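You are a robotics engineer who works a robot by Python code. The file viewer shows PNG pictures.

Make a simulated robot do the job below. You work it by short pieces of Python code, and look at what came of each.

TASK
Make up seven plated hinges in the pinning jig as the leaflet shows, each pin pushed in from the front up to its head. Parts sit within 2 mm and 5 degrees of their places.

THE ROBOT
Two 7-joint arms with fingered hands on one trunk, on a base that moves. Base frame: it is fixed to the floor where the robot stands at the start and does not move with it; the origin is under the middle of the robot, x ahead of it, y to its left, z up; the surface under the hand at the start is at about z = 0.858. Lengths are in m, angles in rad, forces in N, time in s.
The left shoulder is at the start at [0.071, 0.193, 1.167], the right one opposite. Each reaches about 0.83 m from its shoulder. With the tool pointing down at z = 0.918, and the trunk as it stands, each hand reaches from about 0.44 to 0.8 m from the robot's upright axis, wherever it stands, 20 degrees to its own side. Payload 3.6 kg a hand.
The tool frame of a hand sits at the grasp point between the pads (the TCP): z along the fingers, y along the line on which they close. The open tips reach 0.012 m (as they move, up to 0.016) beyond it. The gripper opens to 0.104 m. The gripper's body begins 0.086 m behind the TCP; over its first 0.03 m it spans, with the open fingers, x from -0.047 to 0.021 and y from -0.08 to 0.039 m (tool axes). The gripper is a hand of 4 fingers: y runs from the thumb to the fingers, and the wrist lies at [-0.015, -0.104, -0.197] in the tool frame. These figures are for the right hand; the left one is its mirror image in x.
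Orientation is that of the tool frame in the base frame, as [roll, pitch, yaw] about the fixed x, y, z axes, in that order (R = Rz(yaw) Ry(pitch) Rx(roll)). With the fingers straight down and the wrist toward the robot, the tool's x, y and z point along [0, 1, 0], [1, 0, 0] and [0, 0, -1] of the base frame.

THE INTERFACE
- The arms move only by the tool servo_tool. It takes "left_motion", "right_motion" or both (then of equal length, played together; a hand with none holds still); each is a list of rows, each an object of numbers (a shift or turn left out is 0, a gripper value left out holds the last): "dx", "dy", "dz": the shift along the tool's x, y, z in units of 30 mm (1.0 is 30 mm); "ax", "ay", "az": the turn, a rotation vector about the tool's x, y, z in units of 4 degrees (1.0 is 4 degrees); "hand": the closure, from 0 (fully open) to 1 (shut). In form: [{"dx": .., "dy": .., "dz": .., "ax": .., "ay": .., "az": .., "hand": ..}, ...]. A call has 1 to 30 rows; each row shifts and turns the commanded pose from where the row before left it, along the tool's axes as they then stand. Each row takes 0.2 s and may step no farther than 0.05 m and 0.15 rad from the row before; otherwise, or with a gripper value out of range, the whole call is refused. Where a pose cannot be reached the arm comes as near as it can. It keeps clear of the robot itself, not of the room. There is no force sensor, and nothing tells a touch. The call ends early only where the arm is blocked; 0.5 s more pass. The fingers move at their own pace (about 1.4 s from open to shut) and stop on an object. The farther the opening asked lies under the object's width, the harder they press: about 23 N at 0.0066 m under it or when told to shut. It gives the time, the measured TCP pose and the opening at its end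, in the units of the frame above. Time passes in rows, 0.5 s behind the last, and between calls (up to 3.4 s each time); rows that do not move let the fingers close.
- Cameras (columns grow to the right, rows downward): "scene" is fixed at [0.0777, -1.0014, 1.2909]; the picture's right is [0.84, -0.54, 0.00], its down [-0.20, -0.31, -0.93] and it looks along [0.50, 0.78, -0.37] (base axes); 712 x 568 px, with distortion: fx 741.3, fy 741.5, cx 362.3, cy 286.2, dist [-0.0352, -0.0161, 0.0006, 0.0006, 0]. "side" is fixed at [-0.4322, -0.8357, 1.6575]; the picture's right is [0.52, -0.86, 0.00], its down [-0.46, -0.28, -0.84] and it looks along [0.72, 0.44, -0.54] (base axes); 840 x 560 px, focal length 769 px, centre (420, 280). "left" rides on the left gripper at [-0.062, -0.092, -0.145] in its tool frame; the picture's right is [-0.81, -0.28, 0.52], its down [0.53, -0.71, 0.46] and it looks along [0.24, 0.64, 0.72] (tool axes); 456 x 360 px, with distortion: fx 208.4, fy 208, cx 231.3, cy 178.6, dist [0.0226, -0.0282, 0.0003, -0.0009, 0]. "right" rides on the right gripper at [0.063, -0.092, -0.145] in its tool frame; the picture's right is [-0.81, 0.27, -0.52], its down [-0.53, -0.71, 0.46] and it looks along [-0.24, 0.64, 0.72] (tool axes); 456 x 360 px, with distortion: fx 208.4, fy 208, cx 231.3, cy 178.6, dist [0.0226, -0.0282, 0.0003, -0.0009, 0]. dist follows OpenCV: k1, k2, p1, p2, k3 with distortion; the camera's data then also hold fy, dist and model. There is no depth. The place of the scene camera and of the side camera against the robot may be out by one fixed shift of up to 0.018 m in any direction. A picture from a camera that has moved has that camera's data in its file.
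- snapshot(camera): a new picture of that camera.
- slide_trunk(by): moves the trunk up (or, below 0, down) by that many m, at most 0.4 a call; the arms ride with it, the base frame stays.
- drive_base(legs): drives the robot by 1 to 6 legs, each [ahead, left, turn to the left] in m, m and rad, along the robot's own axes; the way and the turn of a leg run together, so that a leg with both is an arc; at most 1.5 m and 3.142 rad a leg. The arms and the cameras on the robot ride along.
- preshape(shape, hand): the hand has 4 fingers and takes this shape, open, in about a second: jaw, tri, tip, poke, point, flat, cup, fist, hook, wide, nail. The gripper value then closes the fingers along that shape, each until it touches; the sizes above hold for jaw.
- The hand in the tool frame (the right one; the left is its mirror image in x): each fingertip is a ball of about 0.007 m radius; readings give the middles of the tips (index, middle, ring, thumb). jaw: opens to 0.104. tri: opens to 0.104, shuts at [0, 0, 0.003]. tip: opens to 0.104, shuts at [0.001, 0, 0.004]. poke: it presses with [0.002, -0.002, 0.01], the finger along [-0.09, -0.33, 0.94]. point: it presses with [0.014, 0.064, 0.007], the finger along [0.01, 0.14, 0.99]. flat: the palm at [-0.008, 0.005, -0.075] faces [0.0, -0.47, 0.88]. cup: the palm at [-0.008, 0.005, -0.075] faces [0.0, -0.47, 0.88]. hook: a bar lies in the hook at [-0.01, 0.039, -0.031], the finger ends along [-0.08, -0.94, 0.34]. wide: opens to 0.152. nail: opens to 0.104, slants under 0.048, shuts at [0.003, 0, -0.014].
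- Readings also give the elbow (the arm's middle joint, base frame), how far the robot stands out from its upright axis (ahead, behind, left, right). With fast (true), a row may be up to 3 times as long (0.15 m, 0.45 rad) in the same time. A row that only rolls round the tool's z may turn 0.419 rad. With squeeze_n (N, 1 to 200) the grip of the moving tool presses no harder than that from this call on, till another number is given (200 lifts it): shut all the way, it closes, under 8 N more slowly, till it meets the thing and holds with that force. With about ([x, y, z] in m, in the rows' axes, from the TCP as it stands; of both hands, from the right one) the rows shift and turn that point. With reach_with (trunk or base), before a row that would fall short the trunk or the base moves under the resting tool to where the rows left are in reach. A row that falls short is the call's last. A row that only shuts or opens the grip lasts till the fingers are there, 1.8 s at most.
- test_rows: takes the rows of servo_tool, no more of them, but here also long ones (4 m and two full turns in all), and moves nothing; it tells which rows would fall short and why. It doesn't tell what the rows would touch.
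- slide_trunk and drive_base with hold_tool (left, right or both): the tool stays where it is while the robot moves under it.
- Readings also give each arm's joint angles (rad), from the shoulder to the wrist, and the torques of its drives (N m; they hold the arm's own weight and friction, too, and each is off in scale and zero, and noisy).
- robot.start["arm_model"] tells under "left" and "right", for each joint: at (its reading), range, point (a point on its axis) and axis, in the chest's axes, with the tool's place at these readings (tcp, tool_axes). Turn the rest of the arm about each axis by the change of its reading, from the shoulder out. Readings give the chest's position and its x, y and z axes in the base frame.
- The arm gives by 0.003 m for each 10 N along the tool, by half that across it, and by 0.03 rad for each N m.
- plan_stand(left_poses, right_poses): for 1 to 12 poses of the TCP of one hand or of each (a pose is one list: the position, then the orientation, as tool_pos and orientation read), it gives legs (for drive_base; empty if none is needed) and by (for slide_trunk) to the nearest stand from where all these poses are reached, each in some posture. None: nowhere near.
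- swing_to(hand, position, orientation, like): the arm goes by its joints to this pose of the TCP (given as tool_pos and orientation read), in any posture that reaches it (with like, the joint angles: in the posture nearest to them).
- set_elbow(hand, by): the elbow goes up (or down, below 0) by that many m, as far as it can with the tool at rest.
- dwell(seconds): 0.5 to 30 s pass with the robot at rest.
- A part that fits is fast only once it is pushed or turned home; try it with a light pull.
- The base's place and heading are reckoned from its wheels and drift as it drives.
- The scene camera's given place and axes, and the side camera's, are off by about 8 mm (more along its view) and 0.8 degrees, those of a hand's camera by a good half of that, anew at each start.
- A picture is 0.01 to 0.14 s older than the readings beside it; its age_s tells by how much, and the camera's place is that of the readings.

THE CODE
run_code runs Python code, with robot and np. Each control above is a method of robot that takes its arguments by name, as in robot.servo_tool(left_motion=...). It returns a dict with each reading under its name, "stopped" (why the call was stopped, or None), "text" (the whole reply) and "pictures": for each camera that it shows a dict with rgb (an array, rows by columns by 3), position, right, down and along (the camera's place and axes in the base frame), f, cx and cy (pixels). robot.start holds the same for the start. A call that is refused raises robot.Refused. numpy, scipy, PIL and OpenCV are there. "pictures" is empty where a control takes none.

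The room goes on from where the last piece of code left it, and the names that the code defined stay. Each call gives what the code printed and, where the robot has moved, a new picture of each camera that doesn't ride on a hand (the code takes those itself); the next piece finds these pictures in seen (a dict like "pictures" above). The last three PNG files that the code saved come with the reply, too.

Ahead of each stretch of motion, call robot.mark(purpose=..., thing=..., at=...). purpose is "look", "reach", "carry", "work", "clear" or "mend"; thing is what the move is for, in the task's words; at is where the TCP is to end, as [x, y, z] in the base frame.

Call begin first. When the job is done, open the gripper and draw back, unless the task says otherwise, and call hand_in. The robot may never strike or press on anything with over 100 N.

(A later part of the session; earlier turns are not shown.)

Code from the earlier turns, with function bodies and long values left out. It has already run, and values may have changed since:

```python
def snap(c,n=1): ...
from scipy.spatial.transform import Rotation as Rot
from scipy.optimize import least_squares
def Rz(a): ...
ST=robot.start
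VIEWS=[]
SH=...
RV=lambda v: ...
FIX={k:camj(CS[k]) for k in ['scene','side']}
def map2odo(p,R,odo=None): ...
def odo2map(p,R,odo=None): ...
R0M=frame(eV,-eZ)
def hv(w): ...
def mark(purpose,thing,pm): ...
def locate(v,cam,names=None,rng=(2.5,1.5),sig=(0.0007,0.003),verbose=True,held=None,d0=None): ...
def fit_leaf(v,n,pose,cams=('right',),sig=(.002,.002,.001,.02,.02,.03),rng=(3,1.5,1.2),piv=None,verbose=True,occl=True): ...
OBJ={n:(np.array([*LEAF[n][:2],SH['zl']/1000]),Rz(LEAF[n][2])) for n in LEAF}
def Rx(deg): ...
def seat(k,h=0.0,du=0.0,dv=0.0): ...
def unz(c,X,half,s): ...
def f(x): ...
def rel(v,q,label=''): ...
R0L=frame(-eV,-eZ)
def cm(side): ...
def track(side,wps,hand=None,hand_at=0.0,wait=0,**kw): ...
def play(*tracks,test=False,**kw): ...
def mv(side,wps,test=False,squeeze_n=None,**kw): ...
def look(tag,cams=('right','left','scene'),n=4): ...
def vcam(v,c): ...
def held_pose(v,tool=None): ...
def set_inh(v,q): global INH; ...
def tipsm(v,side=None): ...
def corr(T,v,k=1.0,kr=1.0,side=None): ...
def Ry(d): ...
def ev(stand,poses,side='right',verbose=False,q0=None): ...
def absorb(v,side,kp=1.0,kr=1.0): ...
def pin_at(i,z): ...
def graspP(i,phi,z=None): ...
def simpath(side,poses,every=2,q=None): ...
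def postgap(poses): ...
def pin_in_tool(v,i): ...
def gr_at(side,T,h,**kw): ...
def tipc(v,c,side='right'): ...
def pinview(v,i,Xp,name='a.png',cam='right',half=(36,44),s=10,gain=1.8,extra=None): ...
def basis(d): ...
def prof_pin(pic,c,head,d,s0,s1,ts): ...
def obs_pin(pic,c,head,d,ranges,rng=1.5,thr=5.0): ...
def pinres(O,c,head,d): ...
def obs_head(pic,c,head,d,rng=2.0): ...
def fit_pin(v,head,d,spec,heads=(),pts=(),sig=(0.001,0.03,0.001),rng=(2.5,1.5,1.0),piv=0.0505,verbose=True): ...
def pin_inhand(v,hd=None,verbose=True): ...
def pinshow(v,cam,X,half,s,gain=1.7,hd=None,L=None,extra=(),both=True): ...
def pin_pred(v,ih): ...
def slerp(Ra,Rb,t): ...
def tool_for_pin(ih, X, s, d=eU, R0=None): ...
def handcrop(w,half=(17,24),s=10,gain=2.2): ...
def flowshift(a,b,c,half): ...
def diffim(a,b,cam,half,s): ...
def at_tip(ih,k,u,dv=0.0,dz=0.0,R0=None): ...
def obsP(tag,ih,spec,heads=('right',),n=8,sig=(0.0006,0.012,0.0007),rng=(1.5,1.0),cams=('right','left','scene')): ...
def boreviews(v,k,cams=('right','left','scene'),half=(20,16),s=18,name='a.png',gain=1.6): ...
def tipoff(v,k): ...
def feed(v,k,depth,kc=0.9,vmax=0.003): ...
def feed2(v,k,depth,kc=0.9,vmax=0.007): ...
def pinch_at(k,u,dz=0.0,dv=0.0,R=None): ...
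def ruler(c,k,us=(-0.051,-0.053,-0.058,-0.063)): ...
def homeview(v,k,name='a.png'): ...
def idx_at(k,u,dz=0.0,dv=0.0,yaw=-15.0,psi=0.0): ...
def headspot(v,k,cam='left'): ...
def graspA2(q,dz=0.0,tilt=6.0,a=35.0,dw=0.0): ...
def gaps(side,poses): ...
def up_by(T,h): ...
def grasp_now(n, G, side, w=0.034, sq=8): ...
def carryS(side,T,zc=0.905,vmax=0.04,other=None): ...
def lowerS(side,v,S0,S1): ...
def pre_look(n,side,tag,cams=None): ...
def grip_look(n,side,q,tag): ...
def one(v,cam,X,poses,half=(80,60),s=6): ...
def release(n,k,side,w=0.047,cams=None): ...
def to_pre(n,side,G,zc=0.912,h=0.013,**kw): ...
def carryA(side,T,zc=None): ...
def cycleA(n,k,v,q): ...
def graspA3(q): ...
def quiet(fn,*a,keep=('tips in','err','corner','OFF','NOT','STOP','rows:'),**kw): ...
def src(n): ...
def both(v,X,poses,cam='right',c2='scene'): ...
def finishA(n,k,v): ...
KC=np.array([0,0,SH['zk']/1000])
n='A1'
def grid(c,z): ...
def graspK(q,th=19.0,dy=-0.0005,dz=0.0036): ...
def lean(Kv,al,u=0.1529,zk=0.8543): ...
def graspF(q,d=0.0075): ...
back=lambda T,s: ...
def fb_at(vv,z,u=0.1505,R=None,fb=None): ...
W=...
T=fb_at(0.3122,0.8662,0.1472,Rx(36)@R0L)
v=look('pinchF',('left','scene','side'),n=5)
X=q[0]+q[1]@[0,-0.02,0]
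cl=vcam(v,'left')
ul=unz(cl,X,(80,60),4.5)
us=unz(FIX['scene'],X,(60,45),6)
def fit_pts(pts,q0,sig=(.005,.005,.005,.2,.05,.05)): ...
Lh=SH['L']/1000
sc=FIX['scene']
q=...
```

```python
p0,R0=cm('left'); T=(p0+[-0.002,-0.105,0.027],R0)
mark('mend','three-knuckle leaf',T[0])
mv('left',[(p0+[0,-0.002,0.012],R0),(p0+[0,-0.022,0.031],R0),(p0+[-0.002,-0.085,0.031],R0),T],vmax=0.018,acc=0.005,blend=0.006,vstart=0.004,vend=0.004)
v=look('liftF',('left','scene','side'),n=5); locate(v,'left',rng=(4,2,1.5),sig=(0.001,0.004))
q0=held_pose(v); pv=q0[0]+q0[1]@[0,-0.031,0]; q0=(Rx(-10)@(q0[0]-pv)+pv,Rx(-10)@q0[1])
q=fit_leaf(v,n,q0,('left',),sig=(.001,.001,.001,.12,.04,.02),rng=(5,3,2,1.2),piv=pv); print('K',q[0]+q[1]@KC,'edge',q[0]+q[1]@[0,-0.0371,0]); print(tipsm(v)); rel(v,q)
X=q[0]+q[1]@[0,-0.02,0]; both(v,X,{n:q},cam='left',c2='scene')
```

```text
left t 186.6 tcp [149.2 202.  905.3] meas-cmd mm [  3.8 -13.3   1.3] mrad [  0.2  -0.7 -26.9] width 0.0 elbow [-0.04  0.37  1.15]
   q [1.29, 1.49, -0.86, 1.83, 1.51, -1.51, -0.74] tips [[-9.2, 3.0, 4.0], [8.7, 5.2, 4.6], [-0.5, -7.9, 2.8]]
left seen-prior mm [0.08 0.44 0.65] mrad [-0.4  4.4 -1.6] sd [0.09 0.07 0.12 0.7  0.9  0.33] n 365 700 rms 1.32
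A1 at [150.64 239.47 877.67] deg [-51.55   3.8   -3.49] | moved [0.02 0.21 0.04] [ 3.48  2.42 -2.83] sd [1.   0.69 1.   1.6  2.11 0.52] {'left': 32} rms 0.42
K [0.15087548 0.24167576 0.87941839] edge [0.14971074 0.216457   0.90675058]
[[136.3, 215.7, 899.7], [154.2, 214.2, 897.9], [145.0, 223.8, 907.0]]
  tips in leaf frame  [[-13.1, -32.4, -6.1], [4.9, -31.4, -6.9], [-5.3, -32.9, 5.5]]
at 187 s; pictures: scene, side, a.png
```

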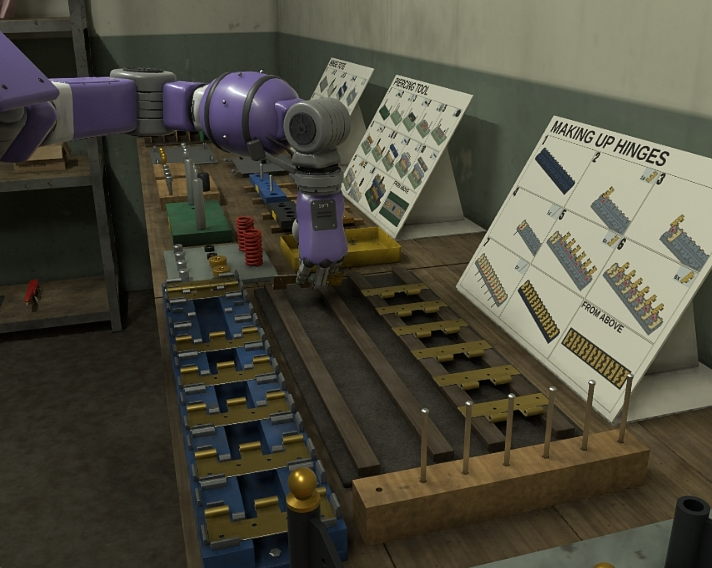

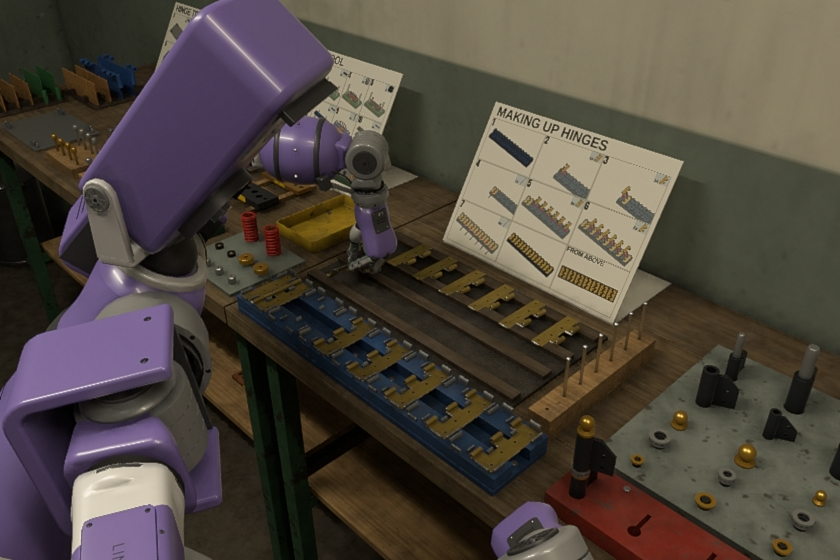

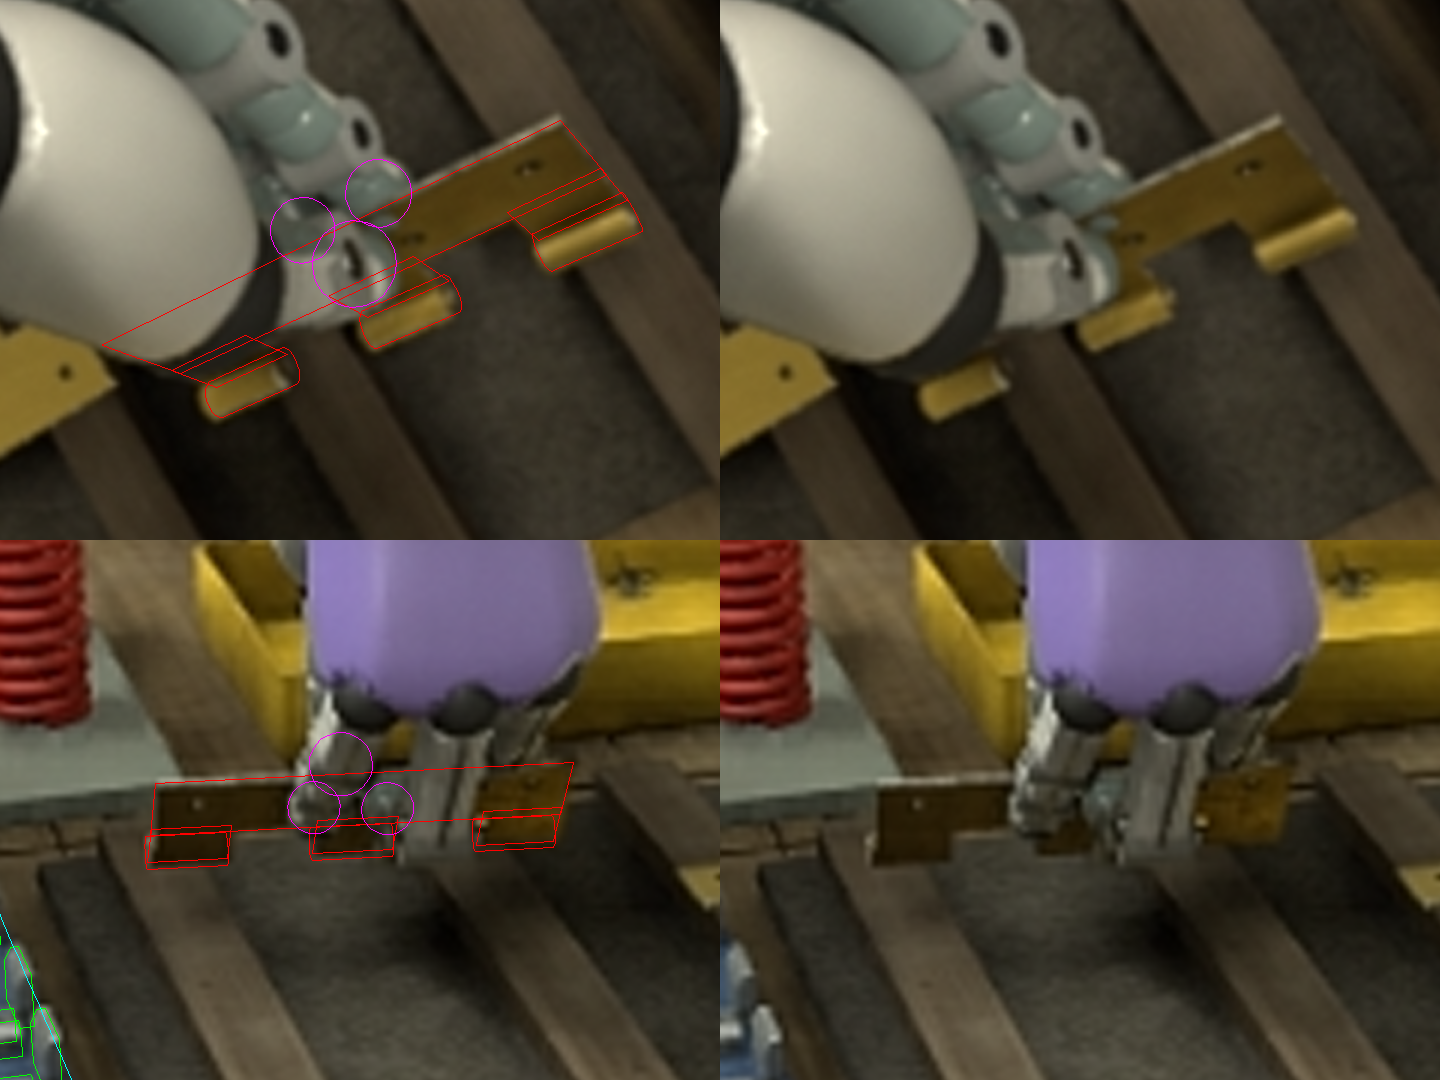

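```python
absorb(v,'left',0.9,[.3,.3,.7])
def fbw(w): return np.array([-0.0002,0.0069+w/2,0.004])
Rz3=Rz(np.radians(2.5)); U0=0.1415
seq=[(214.6,894.5,37,None,.5),(214.0,891.0,38,None,1),(213.0,888.8,39,None,1),(211.8,887.2,40,None,1),(211.8,887.2,40,None,1),
     (206.5,887.0,40,0.007,1),(202.5,885.5,39,0.012,1),(200.0,882.0,37,0.017,1),(198.0,877.5,34,0.022,1),(196.3,872.5,31,0.027,1),(195.0,868.0,29,0.032,1),(193.5,865.5,27,0.037,1),(191.0,865.5,25,0.042,1)]
poses=[]; H={}
for i,(a,b,t,w,f) in enumerate(seq):
    fb=np.array([-0.0002,0.0041,0.0043]) if w is None else fbw(w)
    poses.append(map2odo(*fb_at(a/1000,b/1000,0.145+f*(U0-0.145),Rz(np.radians(2.5*f))@Rx(t)@R0L,fb)))
    if w is not None: H[i]=hv(w)
mark('mend','three-knuckle leaf',odo2map(*poses[-1])[0])
play(('left',poses,H))
v=look('laidF',('left','scene','side'),n=5); locate(v,'left',rng=(4,2,1.5),sig=(0.001,0.004))
q=fit_leaf(v,n,(np.array([0.147,0.238,SH['zl']/1000]),np.eye(3)),('left',),sig=(.003,.004,.0003,.03,.003,.04),rng=(7,4,2,1.2)); print(tipsm(v)); rel(v,q)
X=q[0]+q[1]@[0,-0.02,0]; both(v,X,{n:q},cam='left',c2='side')
```

```text
left t 189.6 tcp [143.8 202.4 880.7] meas-cmd mm [  3.2 -12.1  -0.2] mrad [  6.2   1.6 -20.5] width 40.7 elbow [-0.07  0.38  1.16]
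   q [1.19, 1.6, -0.9, 1.81, 1.7, -1.22, -0.83] tips [[-8.7, 28.5, 4.1], [9.8, 28.0, 4.8], [-0.3, -29.4, 2.5]]
left seen-prior mm [-0.03 -0.41  0.18] mrad [4.9 3.2 2.4] sd [0.09 0.06 0.13 0.73 0.88 0.42] n 398 410 rms 1.24
A1 at [145.65 238.18 869.26] deg [ 0.59 -0.   -0.05] | moved [-1.36  0.18 -0.09] [ 0.59 -0.   -0.05] sd [0.11 0.12 0.28 1.38 0.17 0.24] {'left': 134} rms 0.62
[[133.0, 189.8, 865.2], [151.5, 191.4, 864.8], [139.1, 241.8, 891.4]]
  tips in leaf frame  [[-12.6, -48.4, -3.6], [5.9, -46.8, -4.0], [-6.6, 3.8, 22.1]]
at 190 s; pictures: scene, side, a.png
```

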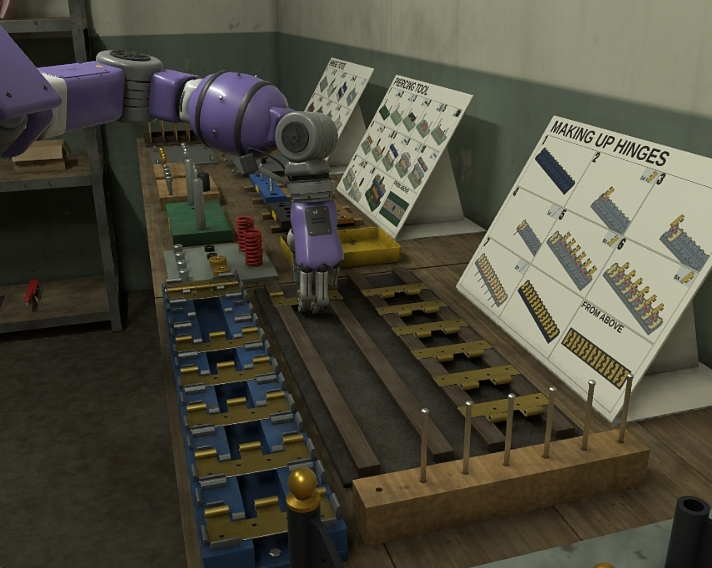

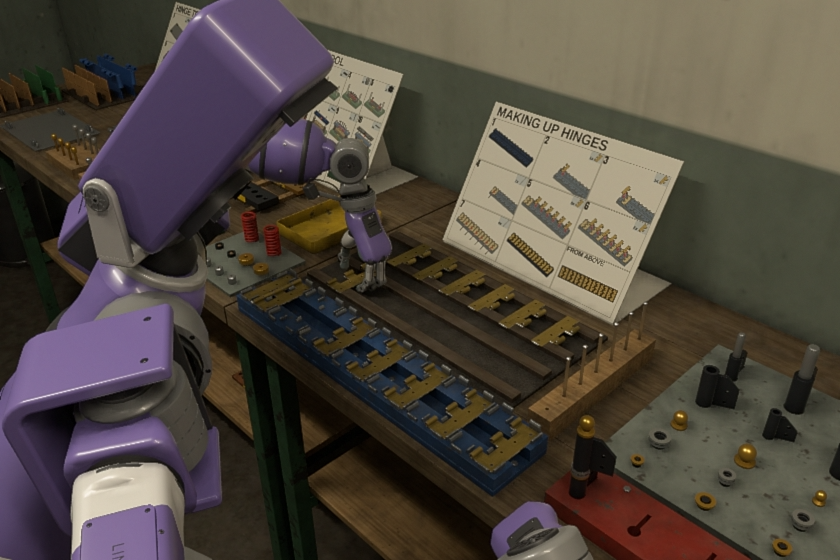

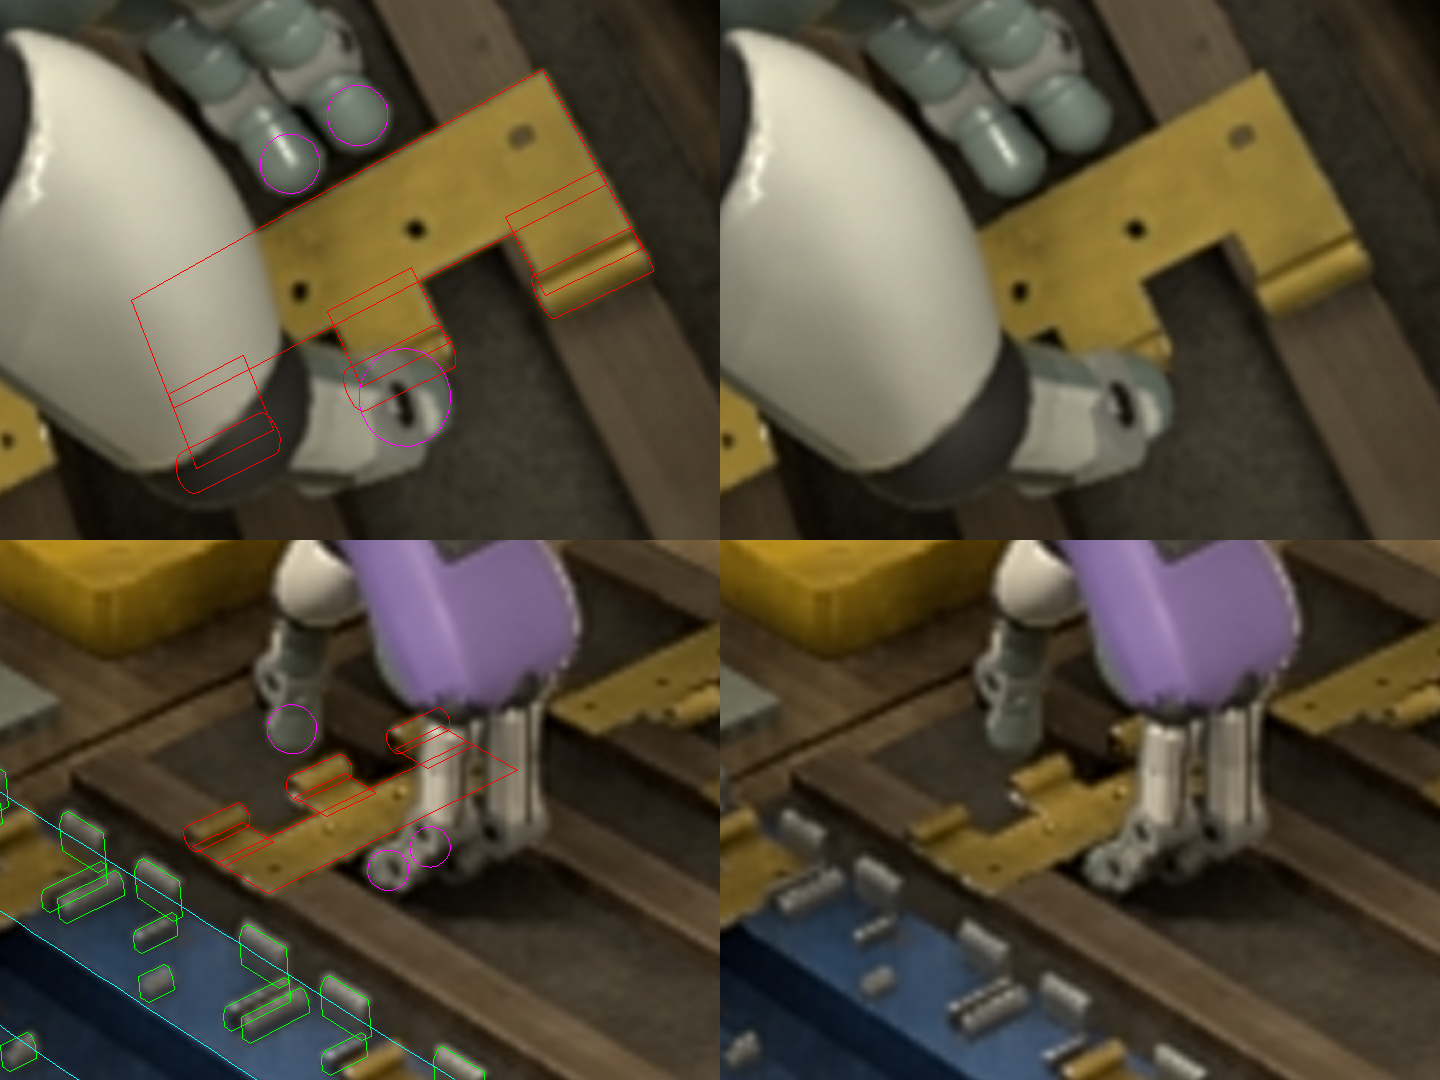

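```python
for vv in VIEWS:
    if 'st' in vv and vv['st'].get('left_shape')=='tri' and 0.03<vv['st']['left_grip_width']<0.04: print(vv['tag'],round(vv['st']['left_grip_width']*1000,1),(np.array(vv['st']['left_fingertips'])[[0,1,3]]*1000).round(1).tolist())
q=(np.r_[q[0][:2],SH['zl']/1000],Rz(Rot.from_matrix(q[1]).as_rotvec()[2])); OBJ['A1']=q; qA1=q
absorb(v,'left',0.9,[.3,.3,.7])
def graspAL(q,dz=0.0,tilt=3.3):
    o,R=q; return o+R@np.array([0.0003,-0.0165,0.0044+dz]),R@Rx(tilt)@R0L
G=graspAL(q); p0,R0=cm('left'); mark('reach','three-knuckle leaf',G[0])
mv('left',[(G[0]+[-0.001,-0.0015,0.0085],slerp(R0,G[1],0.45)),G],hand=hv(0.0485),hand_at=-1,vmax=0.008,wmax=0.09,blend=0.002,vstart=0.004,vend=0.003)
v,q=pre_look(n,'left','preA1L',cams=('left','scene')); print(tipsm(v))
X=q[0]+q[1]@[0,-0.02,0]; both(v,X,{n:q},cam='left',c2='scene')
```

```text
gripB1L 37.9 [[-9.0, 25.7, 3.2], [8.8, 25.6, 4.5], [-0.4, -26.6, 3.2]]
hoverB1L 37.4 [[-9.0, 25.7, 3.2], [8.8, 25.6, 4.5], [-0.4, -26.6, 3.2]]
lowB1L 37.4 [[-9.0, 25.7, 3.2], [8.8, 25.6, 4.5], [-0.4, -26.6, 3.2]]
left t 191.2 tcp [149.9 208.7 873.2] meas-cmd mm [  4.  -13.   -0.3] mrad [ -1.1  -4.7 -26.1] width 46.8 elbow [-0.09  0.39  1.18]
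   q [1.18, 1.71, -1.08, 1.63, 2.31, -1.0, -1.44] tips [[-9.3, 30.9, 4.0], [9.6, 31.4, 3.5], [-0.5, -31.9, 2.5]]
left seen-prior mm [ 0.08  0.33 -0.29] mrad [-3.  -1.2 -4. ] sd [0.09 0.1  0.14 0.81 0.78 0.6 ] n 410 377 rms 1.13
A1 at [145.74 238.37 869.17] deg [-0.01 -0.   -0.09] | moved [0.07 0.19 0.03] [-0.01 -0.   -0.04] sd [0.11 0.15 0.19 0.11 0.11 0.24] {'left': 139} rms 0.90
  tips in leaf frame  [[-9.1, -47.0, -1.6], [9.8, -47.6, -1.1], [-0.1, 15.6, 3.3]]
[[136.6, 191.4, 867.6], [155.5, 190.8, 868.1], [145.7, 254.0, 872.5]]
at 191 s; pictures: scene, side, a.png
```

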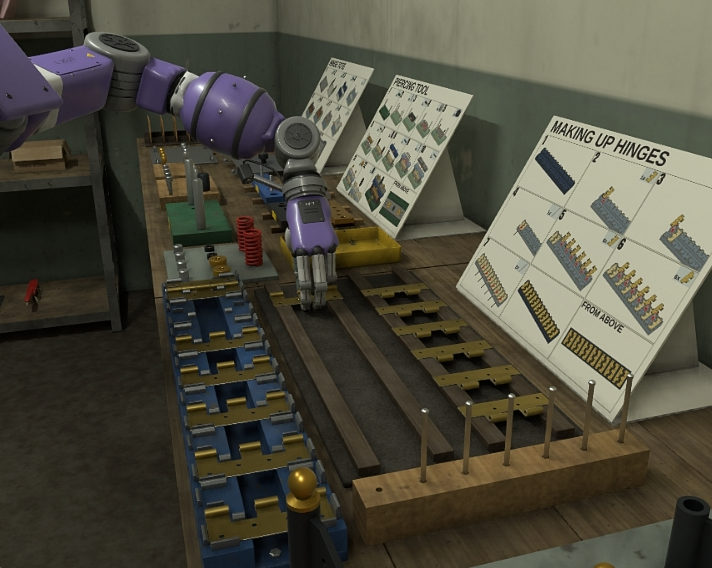

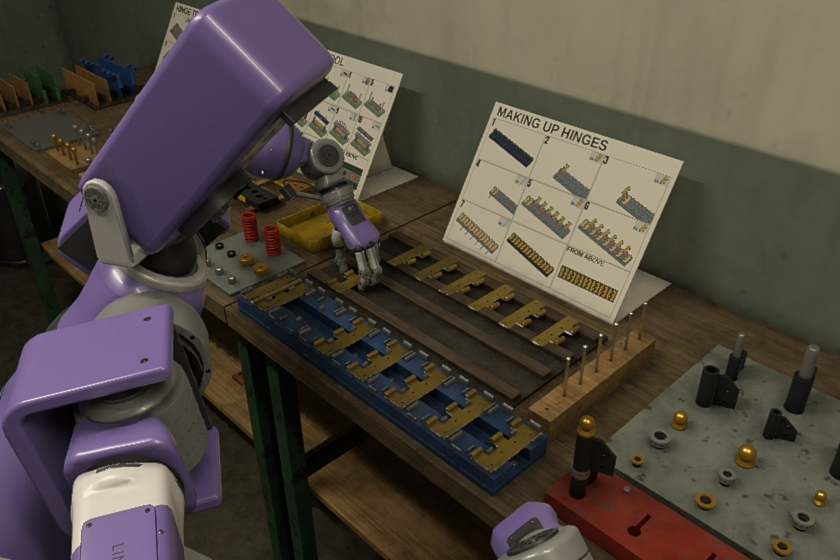

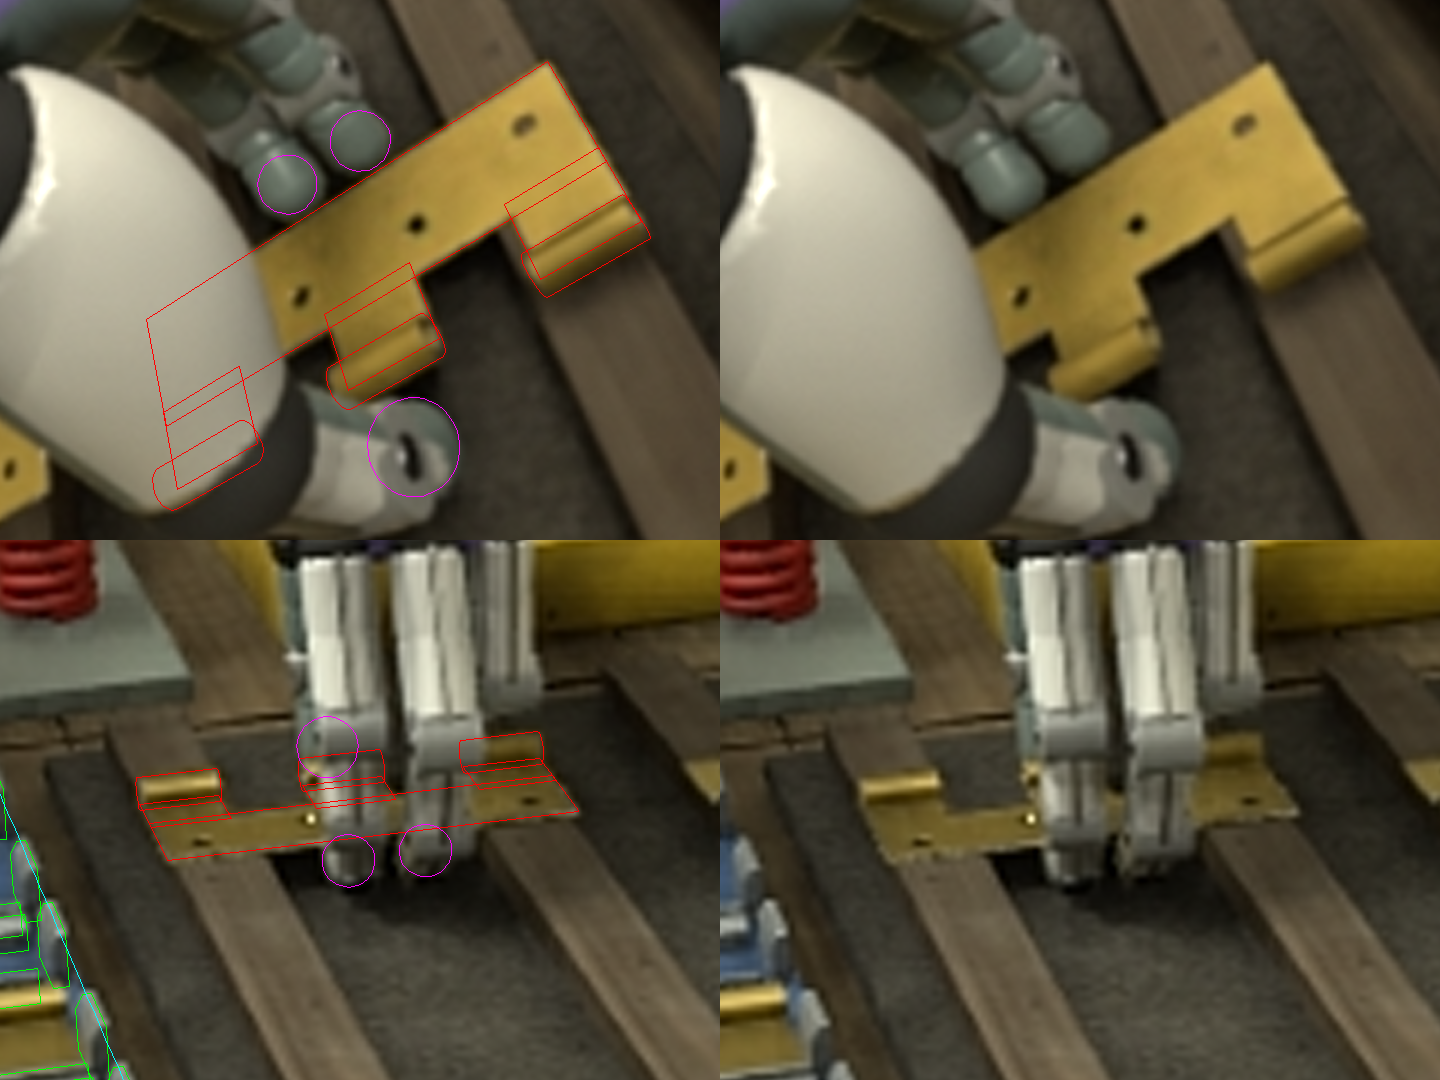

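```python
gr_at('left',corr(graspAL(q),v,1.0,0.0),hv(0.034),squeeze_n=8)
v,q=grip_look(n,'left',q,'gripA1L')
X=q[0]+q[1]@[0,-0.02,0]; one(v,'left',X,{n:q})
```

```text
left t 192.5 tcp [150.  208.8 872.7] meas-cmd mm [  4.1 -12.7  -1.2] mrad [ -0.9  -6.7 -24.3] width 33.4 elbow [-0.09  0.39  1.18]
   q [1.18, 1.71, -1.08, 1.63, 2.3, -0.99, -1.44] tips [[-7.4, 21.0, 3.1], [8.8, 20.7, 2.4], [-1.3, -16.1, 1.5]]
left seen-prior mm [ 0.43  0.77 -1.15] mrad [ 1.8 -0.9 -4.5] sd [0.12 0.12 0.14 0.83 0.84 0.72] n 405 253 rms 1.15
A1 at [146.14 238.37 869.2 ] deg [ 0.06 -0.   -1.27] | moved [-0.01 -0.    0.  ] [ 0.07 -0.   -1.18] sd [0.17 1.5  0.49 0.86 0.46 0.75] {'left': 26} rms 0.67
  tips in leaf frame  [[-6.5, -36.9, -0.8], [9.7, -36.5, -0.1], [-0.9, 0.1, 3.0]]
  in hand [ -0.33 -15.82   4.47] [-3.33 -0.03  0.92]
at 192 s; pictures: scene, side, a.png
```

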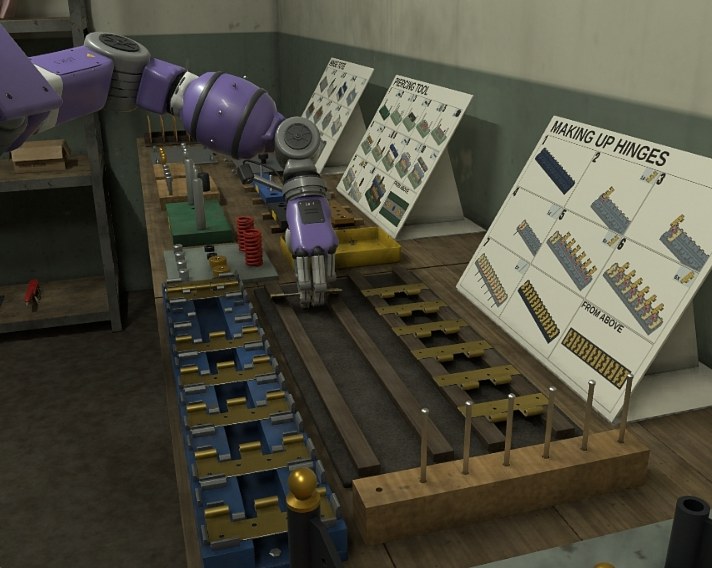

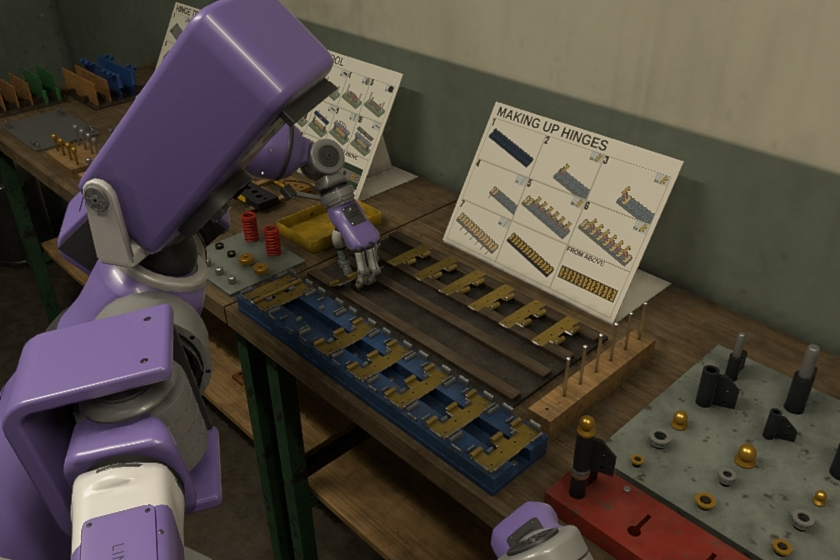

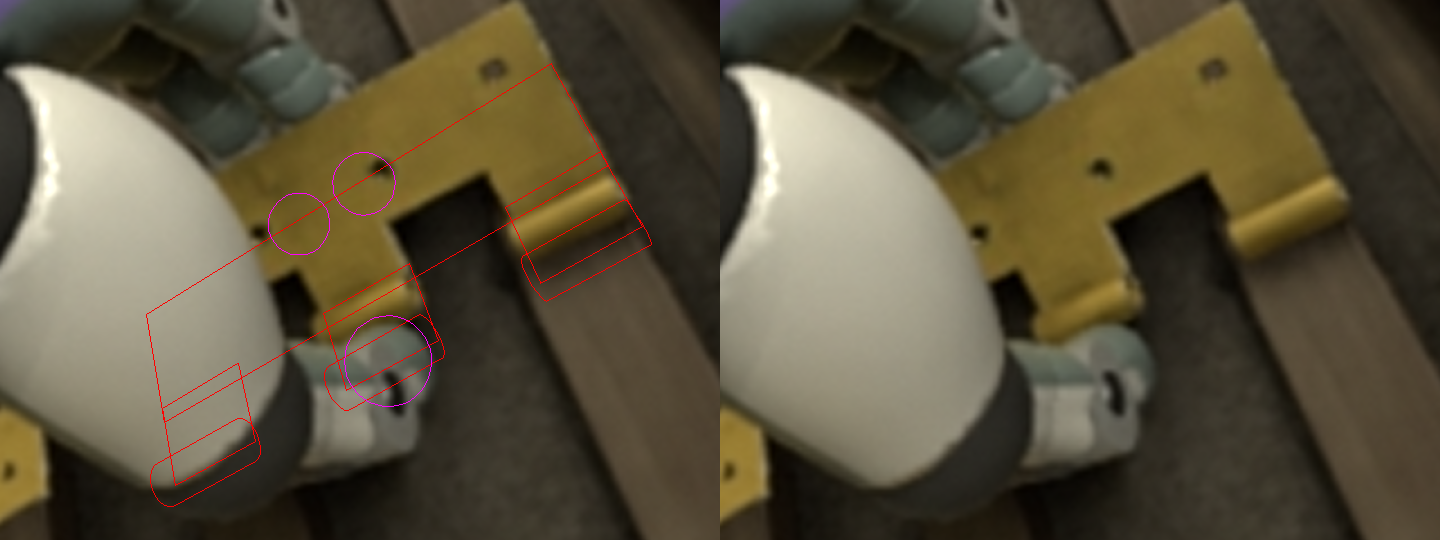

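```python
v['scene']=snap('scene',6); v['side']=snap('side',6)
q=fit_leaf(v,n,lean(0.2275,18,u=0.146,zk=0.872),('left',),sig=(.002,.003,.0003,.12,.01,.04),rng=(7,4,2,1.2)); print('K',q[0]+q[1]@KC,'edge',q[0]+q[1]@[0,-0.0371,0]); print(tipsm(v)); rel(v,q)
X=q[0]+q[1]@[0,-0.02,0]; both(v,X,{n:q},cam='left',c2='side')
Qn=(-0.406,-0.005,-0.535); qf=(np.array([0.146,0.225,0.869]),np.eye(3))
print('right'); ev(Qn,[graspA3(qf),graspA3(seat(2))],'right',verbose=True)
print('left y=+V'); qq=np.array(ST['left_joint angles'])
for a in (0,20):
    P=[(np.array([0.146,0.21,0.91]),Rz(np.radians(y))@R0L) for y in (0,45,90,135)]+[(np.array([0.146,0.21,0.875]),Rx(6)@Ry(-a)@R0M),(np.array([0.0,0.158,0.89]),Rx(6)@Ry(-a)@R0M)]
    ev(Qn,P,'left',verbose=True,q0=qq)
for vv in VIEWS:
    if vv['tag'].startswith('grip') and 'st' in vv: print(vv['tag'],[ (s,(np.array(vv['st'][s+'_fingertips'])[[0,1,3]]*1000).round(1).tolist()) for s in ('right',)])
```

```text
A1 at [145.96 226.18 869.53] deg [-18.51   0.46  -3.55] | moved [-1.23 -0.35  0.39] [-0.51 -0.1  -3.56] sd [0.14 0.29 0.28 2.97 0.55 0.51] {'left': 106} rms 1.88
K [0.14601168 0.22708017 0.87220916] edge [0.14375165 0.19107313 0.8813073 ]
[[138.8, 201.6, 868.4], [155.0, 201.7, 869.1], [145.2, 238.5, 872.2]]
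  tips in leaf frame  [[-5.6, -23.3, -9.0], [10.5, -22.5, -8.0], [-1.5, 10.8, 6.4]]
right
[0.144 0.208 0.873] -1.63 td 0.362 [ 1.57 -0.4  -1.54  0.88  1.11 -0.58 -0.82] elbow [-0.16 -0.2   1.04]
[-0.002  0.158  0.889] 0.16 td 0.274 [ 1.38 -0.24 -1.53  1.73  0.57 -0.95 -0.35] elbow [-0.19 -0.24  0.98]
left y=+V
[0.146 0.21  0.91 ] 0.53 td 0.551 [ 1.45  1.74 -1.26  1.63  2.33 -1.08 -1.42] elbow [-0.1   0.4   1.19]
[0.146 0.21  0.91 ] 0.52 td 0.506 [ 1.36  1.95 -1.3   1.99  1.9  -0.49 -0.38] elbow [-0.15  0.41  1.23]
[0.146 0.21  0.91 ] 0.26 td 0.468 [ 1.35  1.93 -1.25  2.25  0.83 -0.84  1.31] elbow [-0.14  0.41  1.23]
[0.146 0.21  0.91 ] 0.28 td 0.459 [ 1.3   1.66 -1.07  2.24  0.86 -1.59  2.  ] elbow [-0.08  0.39  1.18]
[0.146 0.21  0.875] 0.01 td 0.488 [ 1.82  1.32 -1.63  1.91  1.1  -1.99  2.69] elbow [-0.01  0.33  1.14]
[0.    0.158 0.89 ] -1.01 td 0.362 [ 2.04  1.27 -1.93  2.44  1.39 -2.01  3.  ] elbow [0.   0.31 1.15]
[0.146 0.21  0.91 ] 0.53 td 0.551 [ 1.45  1.74 -1.26  1.63  2.33 -1.08 -1.42] elbow [-0.1   0.4   1.19]
[0.146 0.21  0.91 ] 0.52 td 0.506 [ 1.36  1.95 -1.3   1.99  1.9  -0.49 -0.38] elbow [-0.15  0.41  1.23]
[0.146 0.21  0.91 ] 0.26 td 0.468 [ 1.35  1.93 -1.25  2.25  0.83 -0.84  1.31] elbow [-0.14  0.41  1.23]
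[0.146 0.21  0.91 ] 0.28 td 0.459 [ 1.3   1.66 -1.07  2.24  0.86 -1.59  2.  ] elbow [-0.08  0.39  1.18]
[0.146 0.21  0.875] 0.01 td 0.460 [ 1.32  1.39 -1.2   2.15  0.76 -1.99  2.93] elbow [-0.03  0.35  1.12]
[0.    0.158 0.89 ] -1.75 td 0.335 [ 1.2   1.21 -1.2   2.51  0.86 -2.01  3.  ] elbow [-0.02  0.32  1.07]
gripA1 [('right', [[8.8, 25.1, 3.8], [-9.3, 26.3, 3.6], [0.9, -26.5, 3.0]])]
gripA2 [('right', [[-0.2, 24.6, 4.1], [-8.5, -2.9, -53.9], [0.3, -26.0, 2.9]])]
gripB1 [('right', [[0.2, 24.3, 2.9], [-8.8, -3.2, -53.2], [-0.3, -25.5, 3.3]])]
gripB1 [('right', [[-0.3, 24.5, 3.5], [-10.0, -4.0, -52.3], [-0.3, -25.6, 3.4]])]
gripB1 [('right', [[7.0, 25.6, 4.0], [-8.3, 25.6, 4.3], [0.7, -25.7, 2.5]])]
gripB1m [('right', [[9.5, 23.6, 4.0], [-9.0, 25.5, 3.9], [-1.2, -31.2, 2.9]])]
gripB1L [('right', [[2.0, 25.3, -13.9], [-8.1, -4.1, -46.7], [0.6, -26.1, -14.9]])]
gripPin1 [('right', [[0.6, 6.3, 5.0], [-7.8, -4.5, -48.5], [-0.1, -10.9, 3.0]])]
gripA7 [('right', [[0.8, 25.6, 4.4], [-9.5, -3.2, -52.0], [-0.5, -26.1, 3.7]])]
gripA6 [('right', [[-0.1, 25.0, 3.8], [-8.9, -4.3, -52.4], [0.2, -27.3, 2.4]])]
gripA5 [('right', [[0.5, 24.1, 4.1], [-8.5, -4.1, -52.7], [-1.7, -26.6, 2.7]])]
gripA4 [('right', [[-0.3, 25.8, 4.7], [-9.1, -3.9, -52.2], [-0.9, -27.1, 2.9]])]
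gripA3 [('right', [[0.3, 25.3, 3.9], [-7.3, -3.0, -50.6], [-0.1, -28.1, 2.2]])]
gripA3m [('right', [[0.5, 25.8, 2.5], [-9.0, -3.5, -53.4], [-0.3, -26.0, 2.5]])]
gripA1 [('right', [[-0.3, 30.5, 3.2], [-9.2, -4.0, -47.0], [0.9, -31.1, 2.9]])]
gripA1L [('right', [[-0.3, 30.5, 3.2], [-9.2, -4.0, -47.0], [0.9, -31.1, 2.9]])]
at 192 s; pictures: a.png
```

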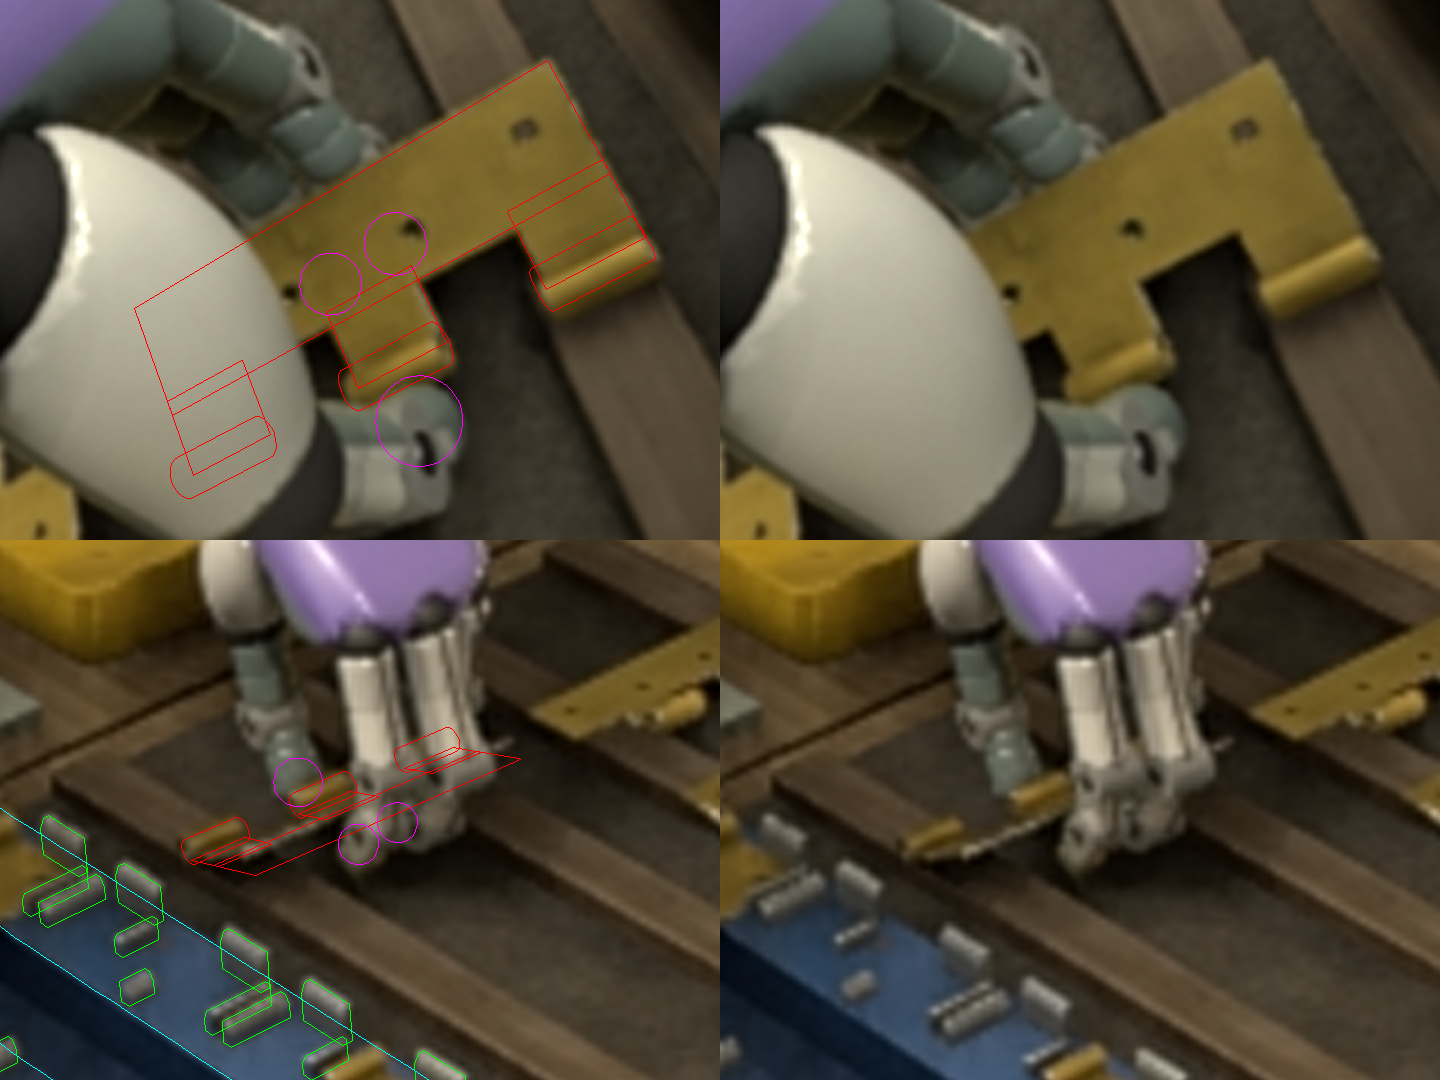

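```python
qr=np.array(ST['right_joint angles'])
for a in (35,42):
  for vv in (0.0,0.04,0.08,0.12,0.15,0.18):
    qf=(np.array([0.146,vv,0.869]),np.eye(3)); g=graspA2(qf,tilt=7.5,a=a); print(a,vv,ev(Qn,[g,up_by(g,0.04)],'right'),end=' | ')
  g=graspA2(seat(2),tilt=7.5,a=a); print('st2',ev(Qn,[g,up_by(g,0.03)],'right',verbose=True))
qf=(np.array([0.146,0.10,0.869]),np.eye(3)); g=graspA3(qf); g2=graspA3(seat(2))
pr,Rr_=cm('right'); print(pr)
tr=track('right',[(np.array([-0.13,-0.25,0.99]),slerp(Rr_,g[1],0.4)),(g[0]+[-0.03,-0.03,0.07],g[1]),g,up_by(g,0.045),up_by(g2,0.025),g2],vmax=0.045)
simpath('right',tr[1],every=3); print(gaps('right',tr[1])); print([ (j['range']) for j in robot.start['arm_model']['right']['joints']] if 'joints' in robot.start['arm_model']['right'] else robot.start['arm_model']['right'].keys())
```

```text
35 0.0 0.38 | 35 0.04 0.29 | 35 0.08 0.19 | 35 0.12 0.08 | 35 0.15 -0.06 | 35 0.18 -0.74 | [-0.002  0.158  0.889] 0.16 td 0.275 [ 1.38 -0.24 -1.53  1.73  0.57 -0.95 -0.35] elbow [-0.19 -0.24  0.98]
[-0.002  0.158  0.919] 0.14 td 0.269 [ 1.5  -0.26 -1.53  1.77  0.63 -0.97 -0.26] elbow [-0.17 -0.24  1.01]
st2 0.14
42 0.0 0.42 | 42 0.04 0.33 | 42 0.08 0.23 | 42 0.12 0.12 | 42 0.15 0.04 | 42 0.18 -0.43 | [-0.002  0.158  0.889] 0.18 td 0.266 [ 1.28 -0.22 -1.54  1.78  0.38 -0.95 -0.38] elbow [-0.21 -0.23  0.96]
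[-0.002  0.158  0.919] 0.16 td 0.262 [ 1.38 -0.24 -1.53  1.82  0.44 -0.99 -0.31] elbow [-0.19 -0.24  0.98]
st2 0.16
[-0.20441602 -0.51150468  0.99004626]
0 tcp [-201 -500  990] wrist [-317 -570 1168] elbow [-590 -482 1163] m 0.57 e 0.0000 [ 2.13  1.62 -1.61  1.94  2.24 -1.09 -1.79]
3 tcp [-174 -405  990] wrist [-289 -483 1165] elbow [-577 -488 1164] m 0.29 e 0.0000 [ 1.99  1.57 -1.49  2.22  2.12 -0.91 -1.53]
6 tcp [-138 -279  990] wrist [-251 -368 1160] elbow [-502 -513 1152] m 0.04 e 0.0000 [ 1.92  1.32 -1.42  2.47  1.72 -0.75 -0.98]
9 tcp [ -67 -172  978] wrist [-177 -273 1144] elbow [-353 -503 1119] m 0.12 e 0.0000 [ 1.86  0.83 -1.42  2.39  1.27 -0.79 -0.51]
12 tcp [ 14 -70 962] wrist [ -92 -183 1123] elbow [-239 -431 1086] m 0.43 e 0.0000 [ 1.8   0.38 -1.44  2.08  1.11 -0.82 -0.45]
15 tcp [ 96  31 946] wrist [  -6  -92 1102] elbow [-169 -332 1075] m 0.39 e 0.0000 [ 1.77 -0.01 -1.46  1.63  1.16 -0.74 -0.62]
18 tcp [143  83 908] wrist [  43  -42 1063] elbow [-151 -259 1060] m 0.16 e 0.0000 [ 1.71 -0.24 -1.48  1.25  1.25 -0.66 -0.85]
21 tcp [ 41 135 915] wrist [ -59   10 1070] elbow [-160 -262 1039] m 0.18 e 0.0000 [ 1.64 -0.22 -1.55  1.66  0.79 -0.81 -0.32]
24 tcp [ -2 158 896] wrist [-103   32 1051] elbow [-173 -247 1007] m 0.16 e 0.0000 [ 1.52 -0.24 -1.59  1.76  0.61 -0.9  -0.22]
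25 tcp [ -2 158 889] wrist [-103   32 1044] elbow [-177 -246 1001] m 0.17 e 0.0000 [ 1.49 -0.23 -1.59  1.75  0.6  -0.9  -0.24]
{'post': 143, 'pins': 194}
dict_keys(['at', 'range', 'point', 'axis', 'slides', 'tcp', 'tool_axes'])
at 192 s; pictures: none, as the robot has not moved
```

```python
absorb(v,'left',0.8,[.3,.3,.7]); p0,R0=cm('left'); T=(p0+[0,-0.165,0.0],R0)
mark('mend','three-knuckle leaf',T[0])
tr=track('left',[(p0+[0,-0.004,0],R0),T],vmax=0.022,acc=0.006,vstart=0.003,vend=0.004,hand=hv(0.038),hand_at=-1)
last=map2odo(T[0]+[0,-0.003,0],R0); P=tr[1]+[last,last,last]; H=dict(tr[2]); H[len(tr[1])]=hv(0.050)
r=play(('left',P,H),test=True); assert 'every row' in r['text']
play(('left',P,H))
v=look('slidA1',('left','scene'),n=5); locate(v,'left',rng=(4,2,1.5),sig=(0.001,0.004))
q=fit_leaf(v,n,(np.array([0.146,0.071,SH['zl']/1000]),np.eye(3)),('left',),sig=(.003,.004,.0003,.03,.003,.05),rng=(7,4,2,1.2)); print(tipsm(v)); rel(v,q)
X=q[0]+q[1]@[0,-0.02,0]; both(v,X,{n:q},cam='left',c2='scene')
```

```text
14 rows: every row is in reach
left t 195.7 tcp [146.9  40.7 873.5] meas-cmd mm [  0.7 -13.5   0.6] mrad [ -1.5  -6.4 -21.2] width 49.7 elbow [-0.03  0.35  1.12]
   q [1.38, 1.38, -1.05, 1.82, 1.82, -0.99, -0.79] tips [[-8.9, 31.8, 4.1], [9.5, 32.0, 3.9], [0.4, -33.1, 2.6]]
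left seen-prior mm [-0.09 -0.17  0.97] mrad [ 2.8  0.6 -0.5] sd [0.08 0.09 0.11 0.99 0.88 0.51] n 497 367 rms 1.14
A1 at [145.8   63.55 867.33] deg [-6.52  0.   -6.01] | moved [-2.29 -7.21  0.45] [-6.52  0.   -6.01] sd [0.12 0.2  0.28 0.9  0.17 0.26] {'left': 138} rms 1.36
[[137.1, 22.5, 867.9], [155.5, 22.2, 868.1], [146.8, 87.2, 873.3]]
  tips in leaf frame  [[-4.4, -41.5, -4.1], [14.0, -39.9, -3.9], [-1.4, 22.8, 8.6]]
at 196 s; pictures: scene, side, a.png
```

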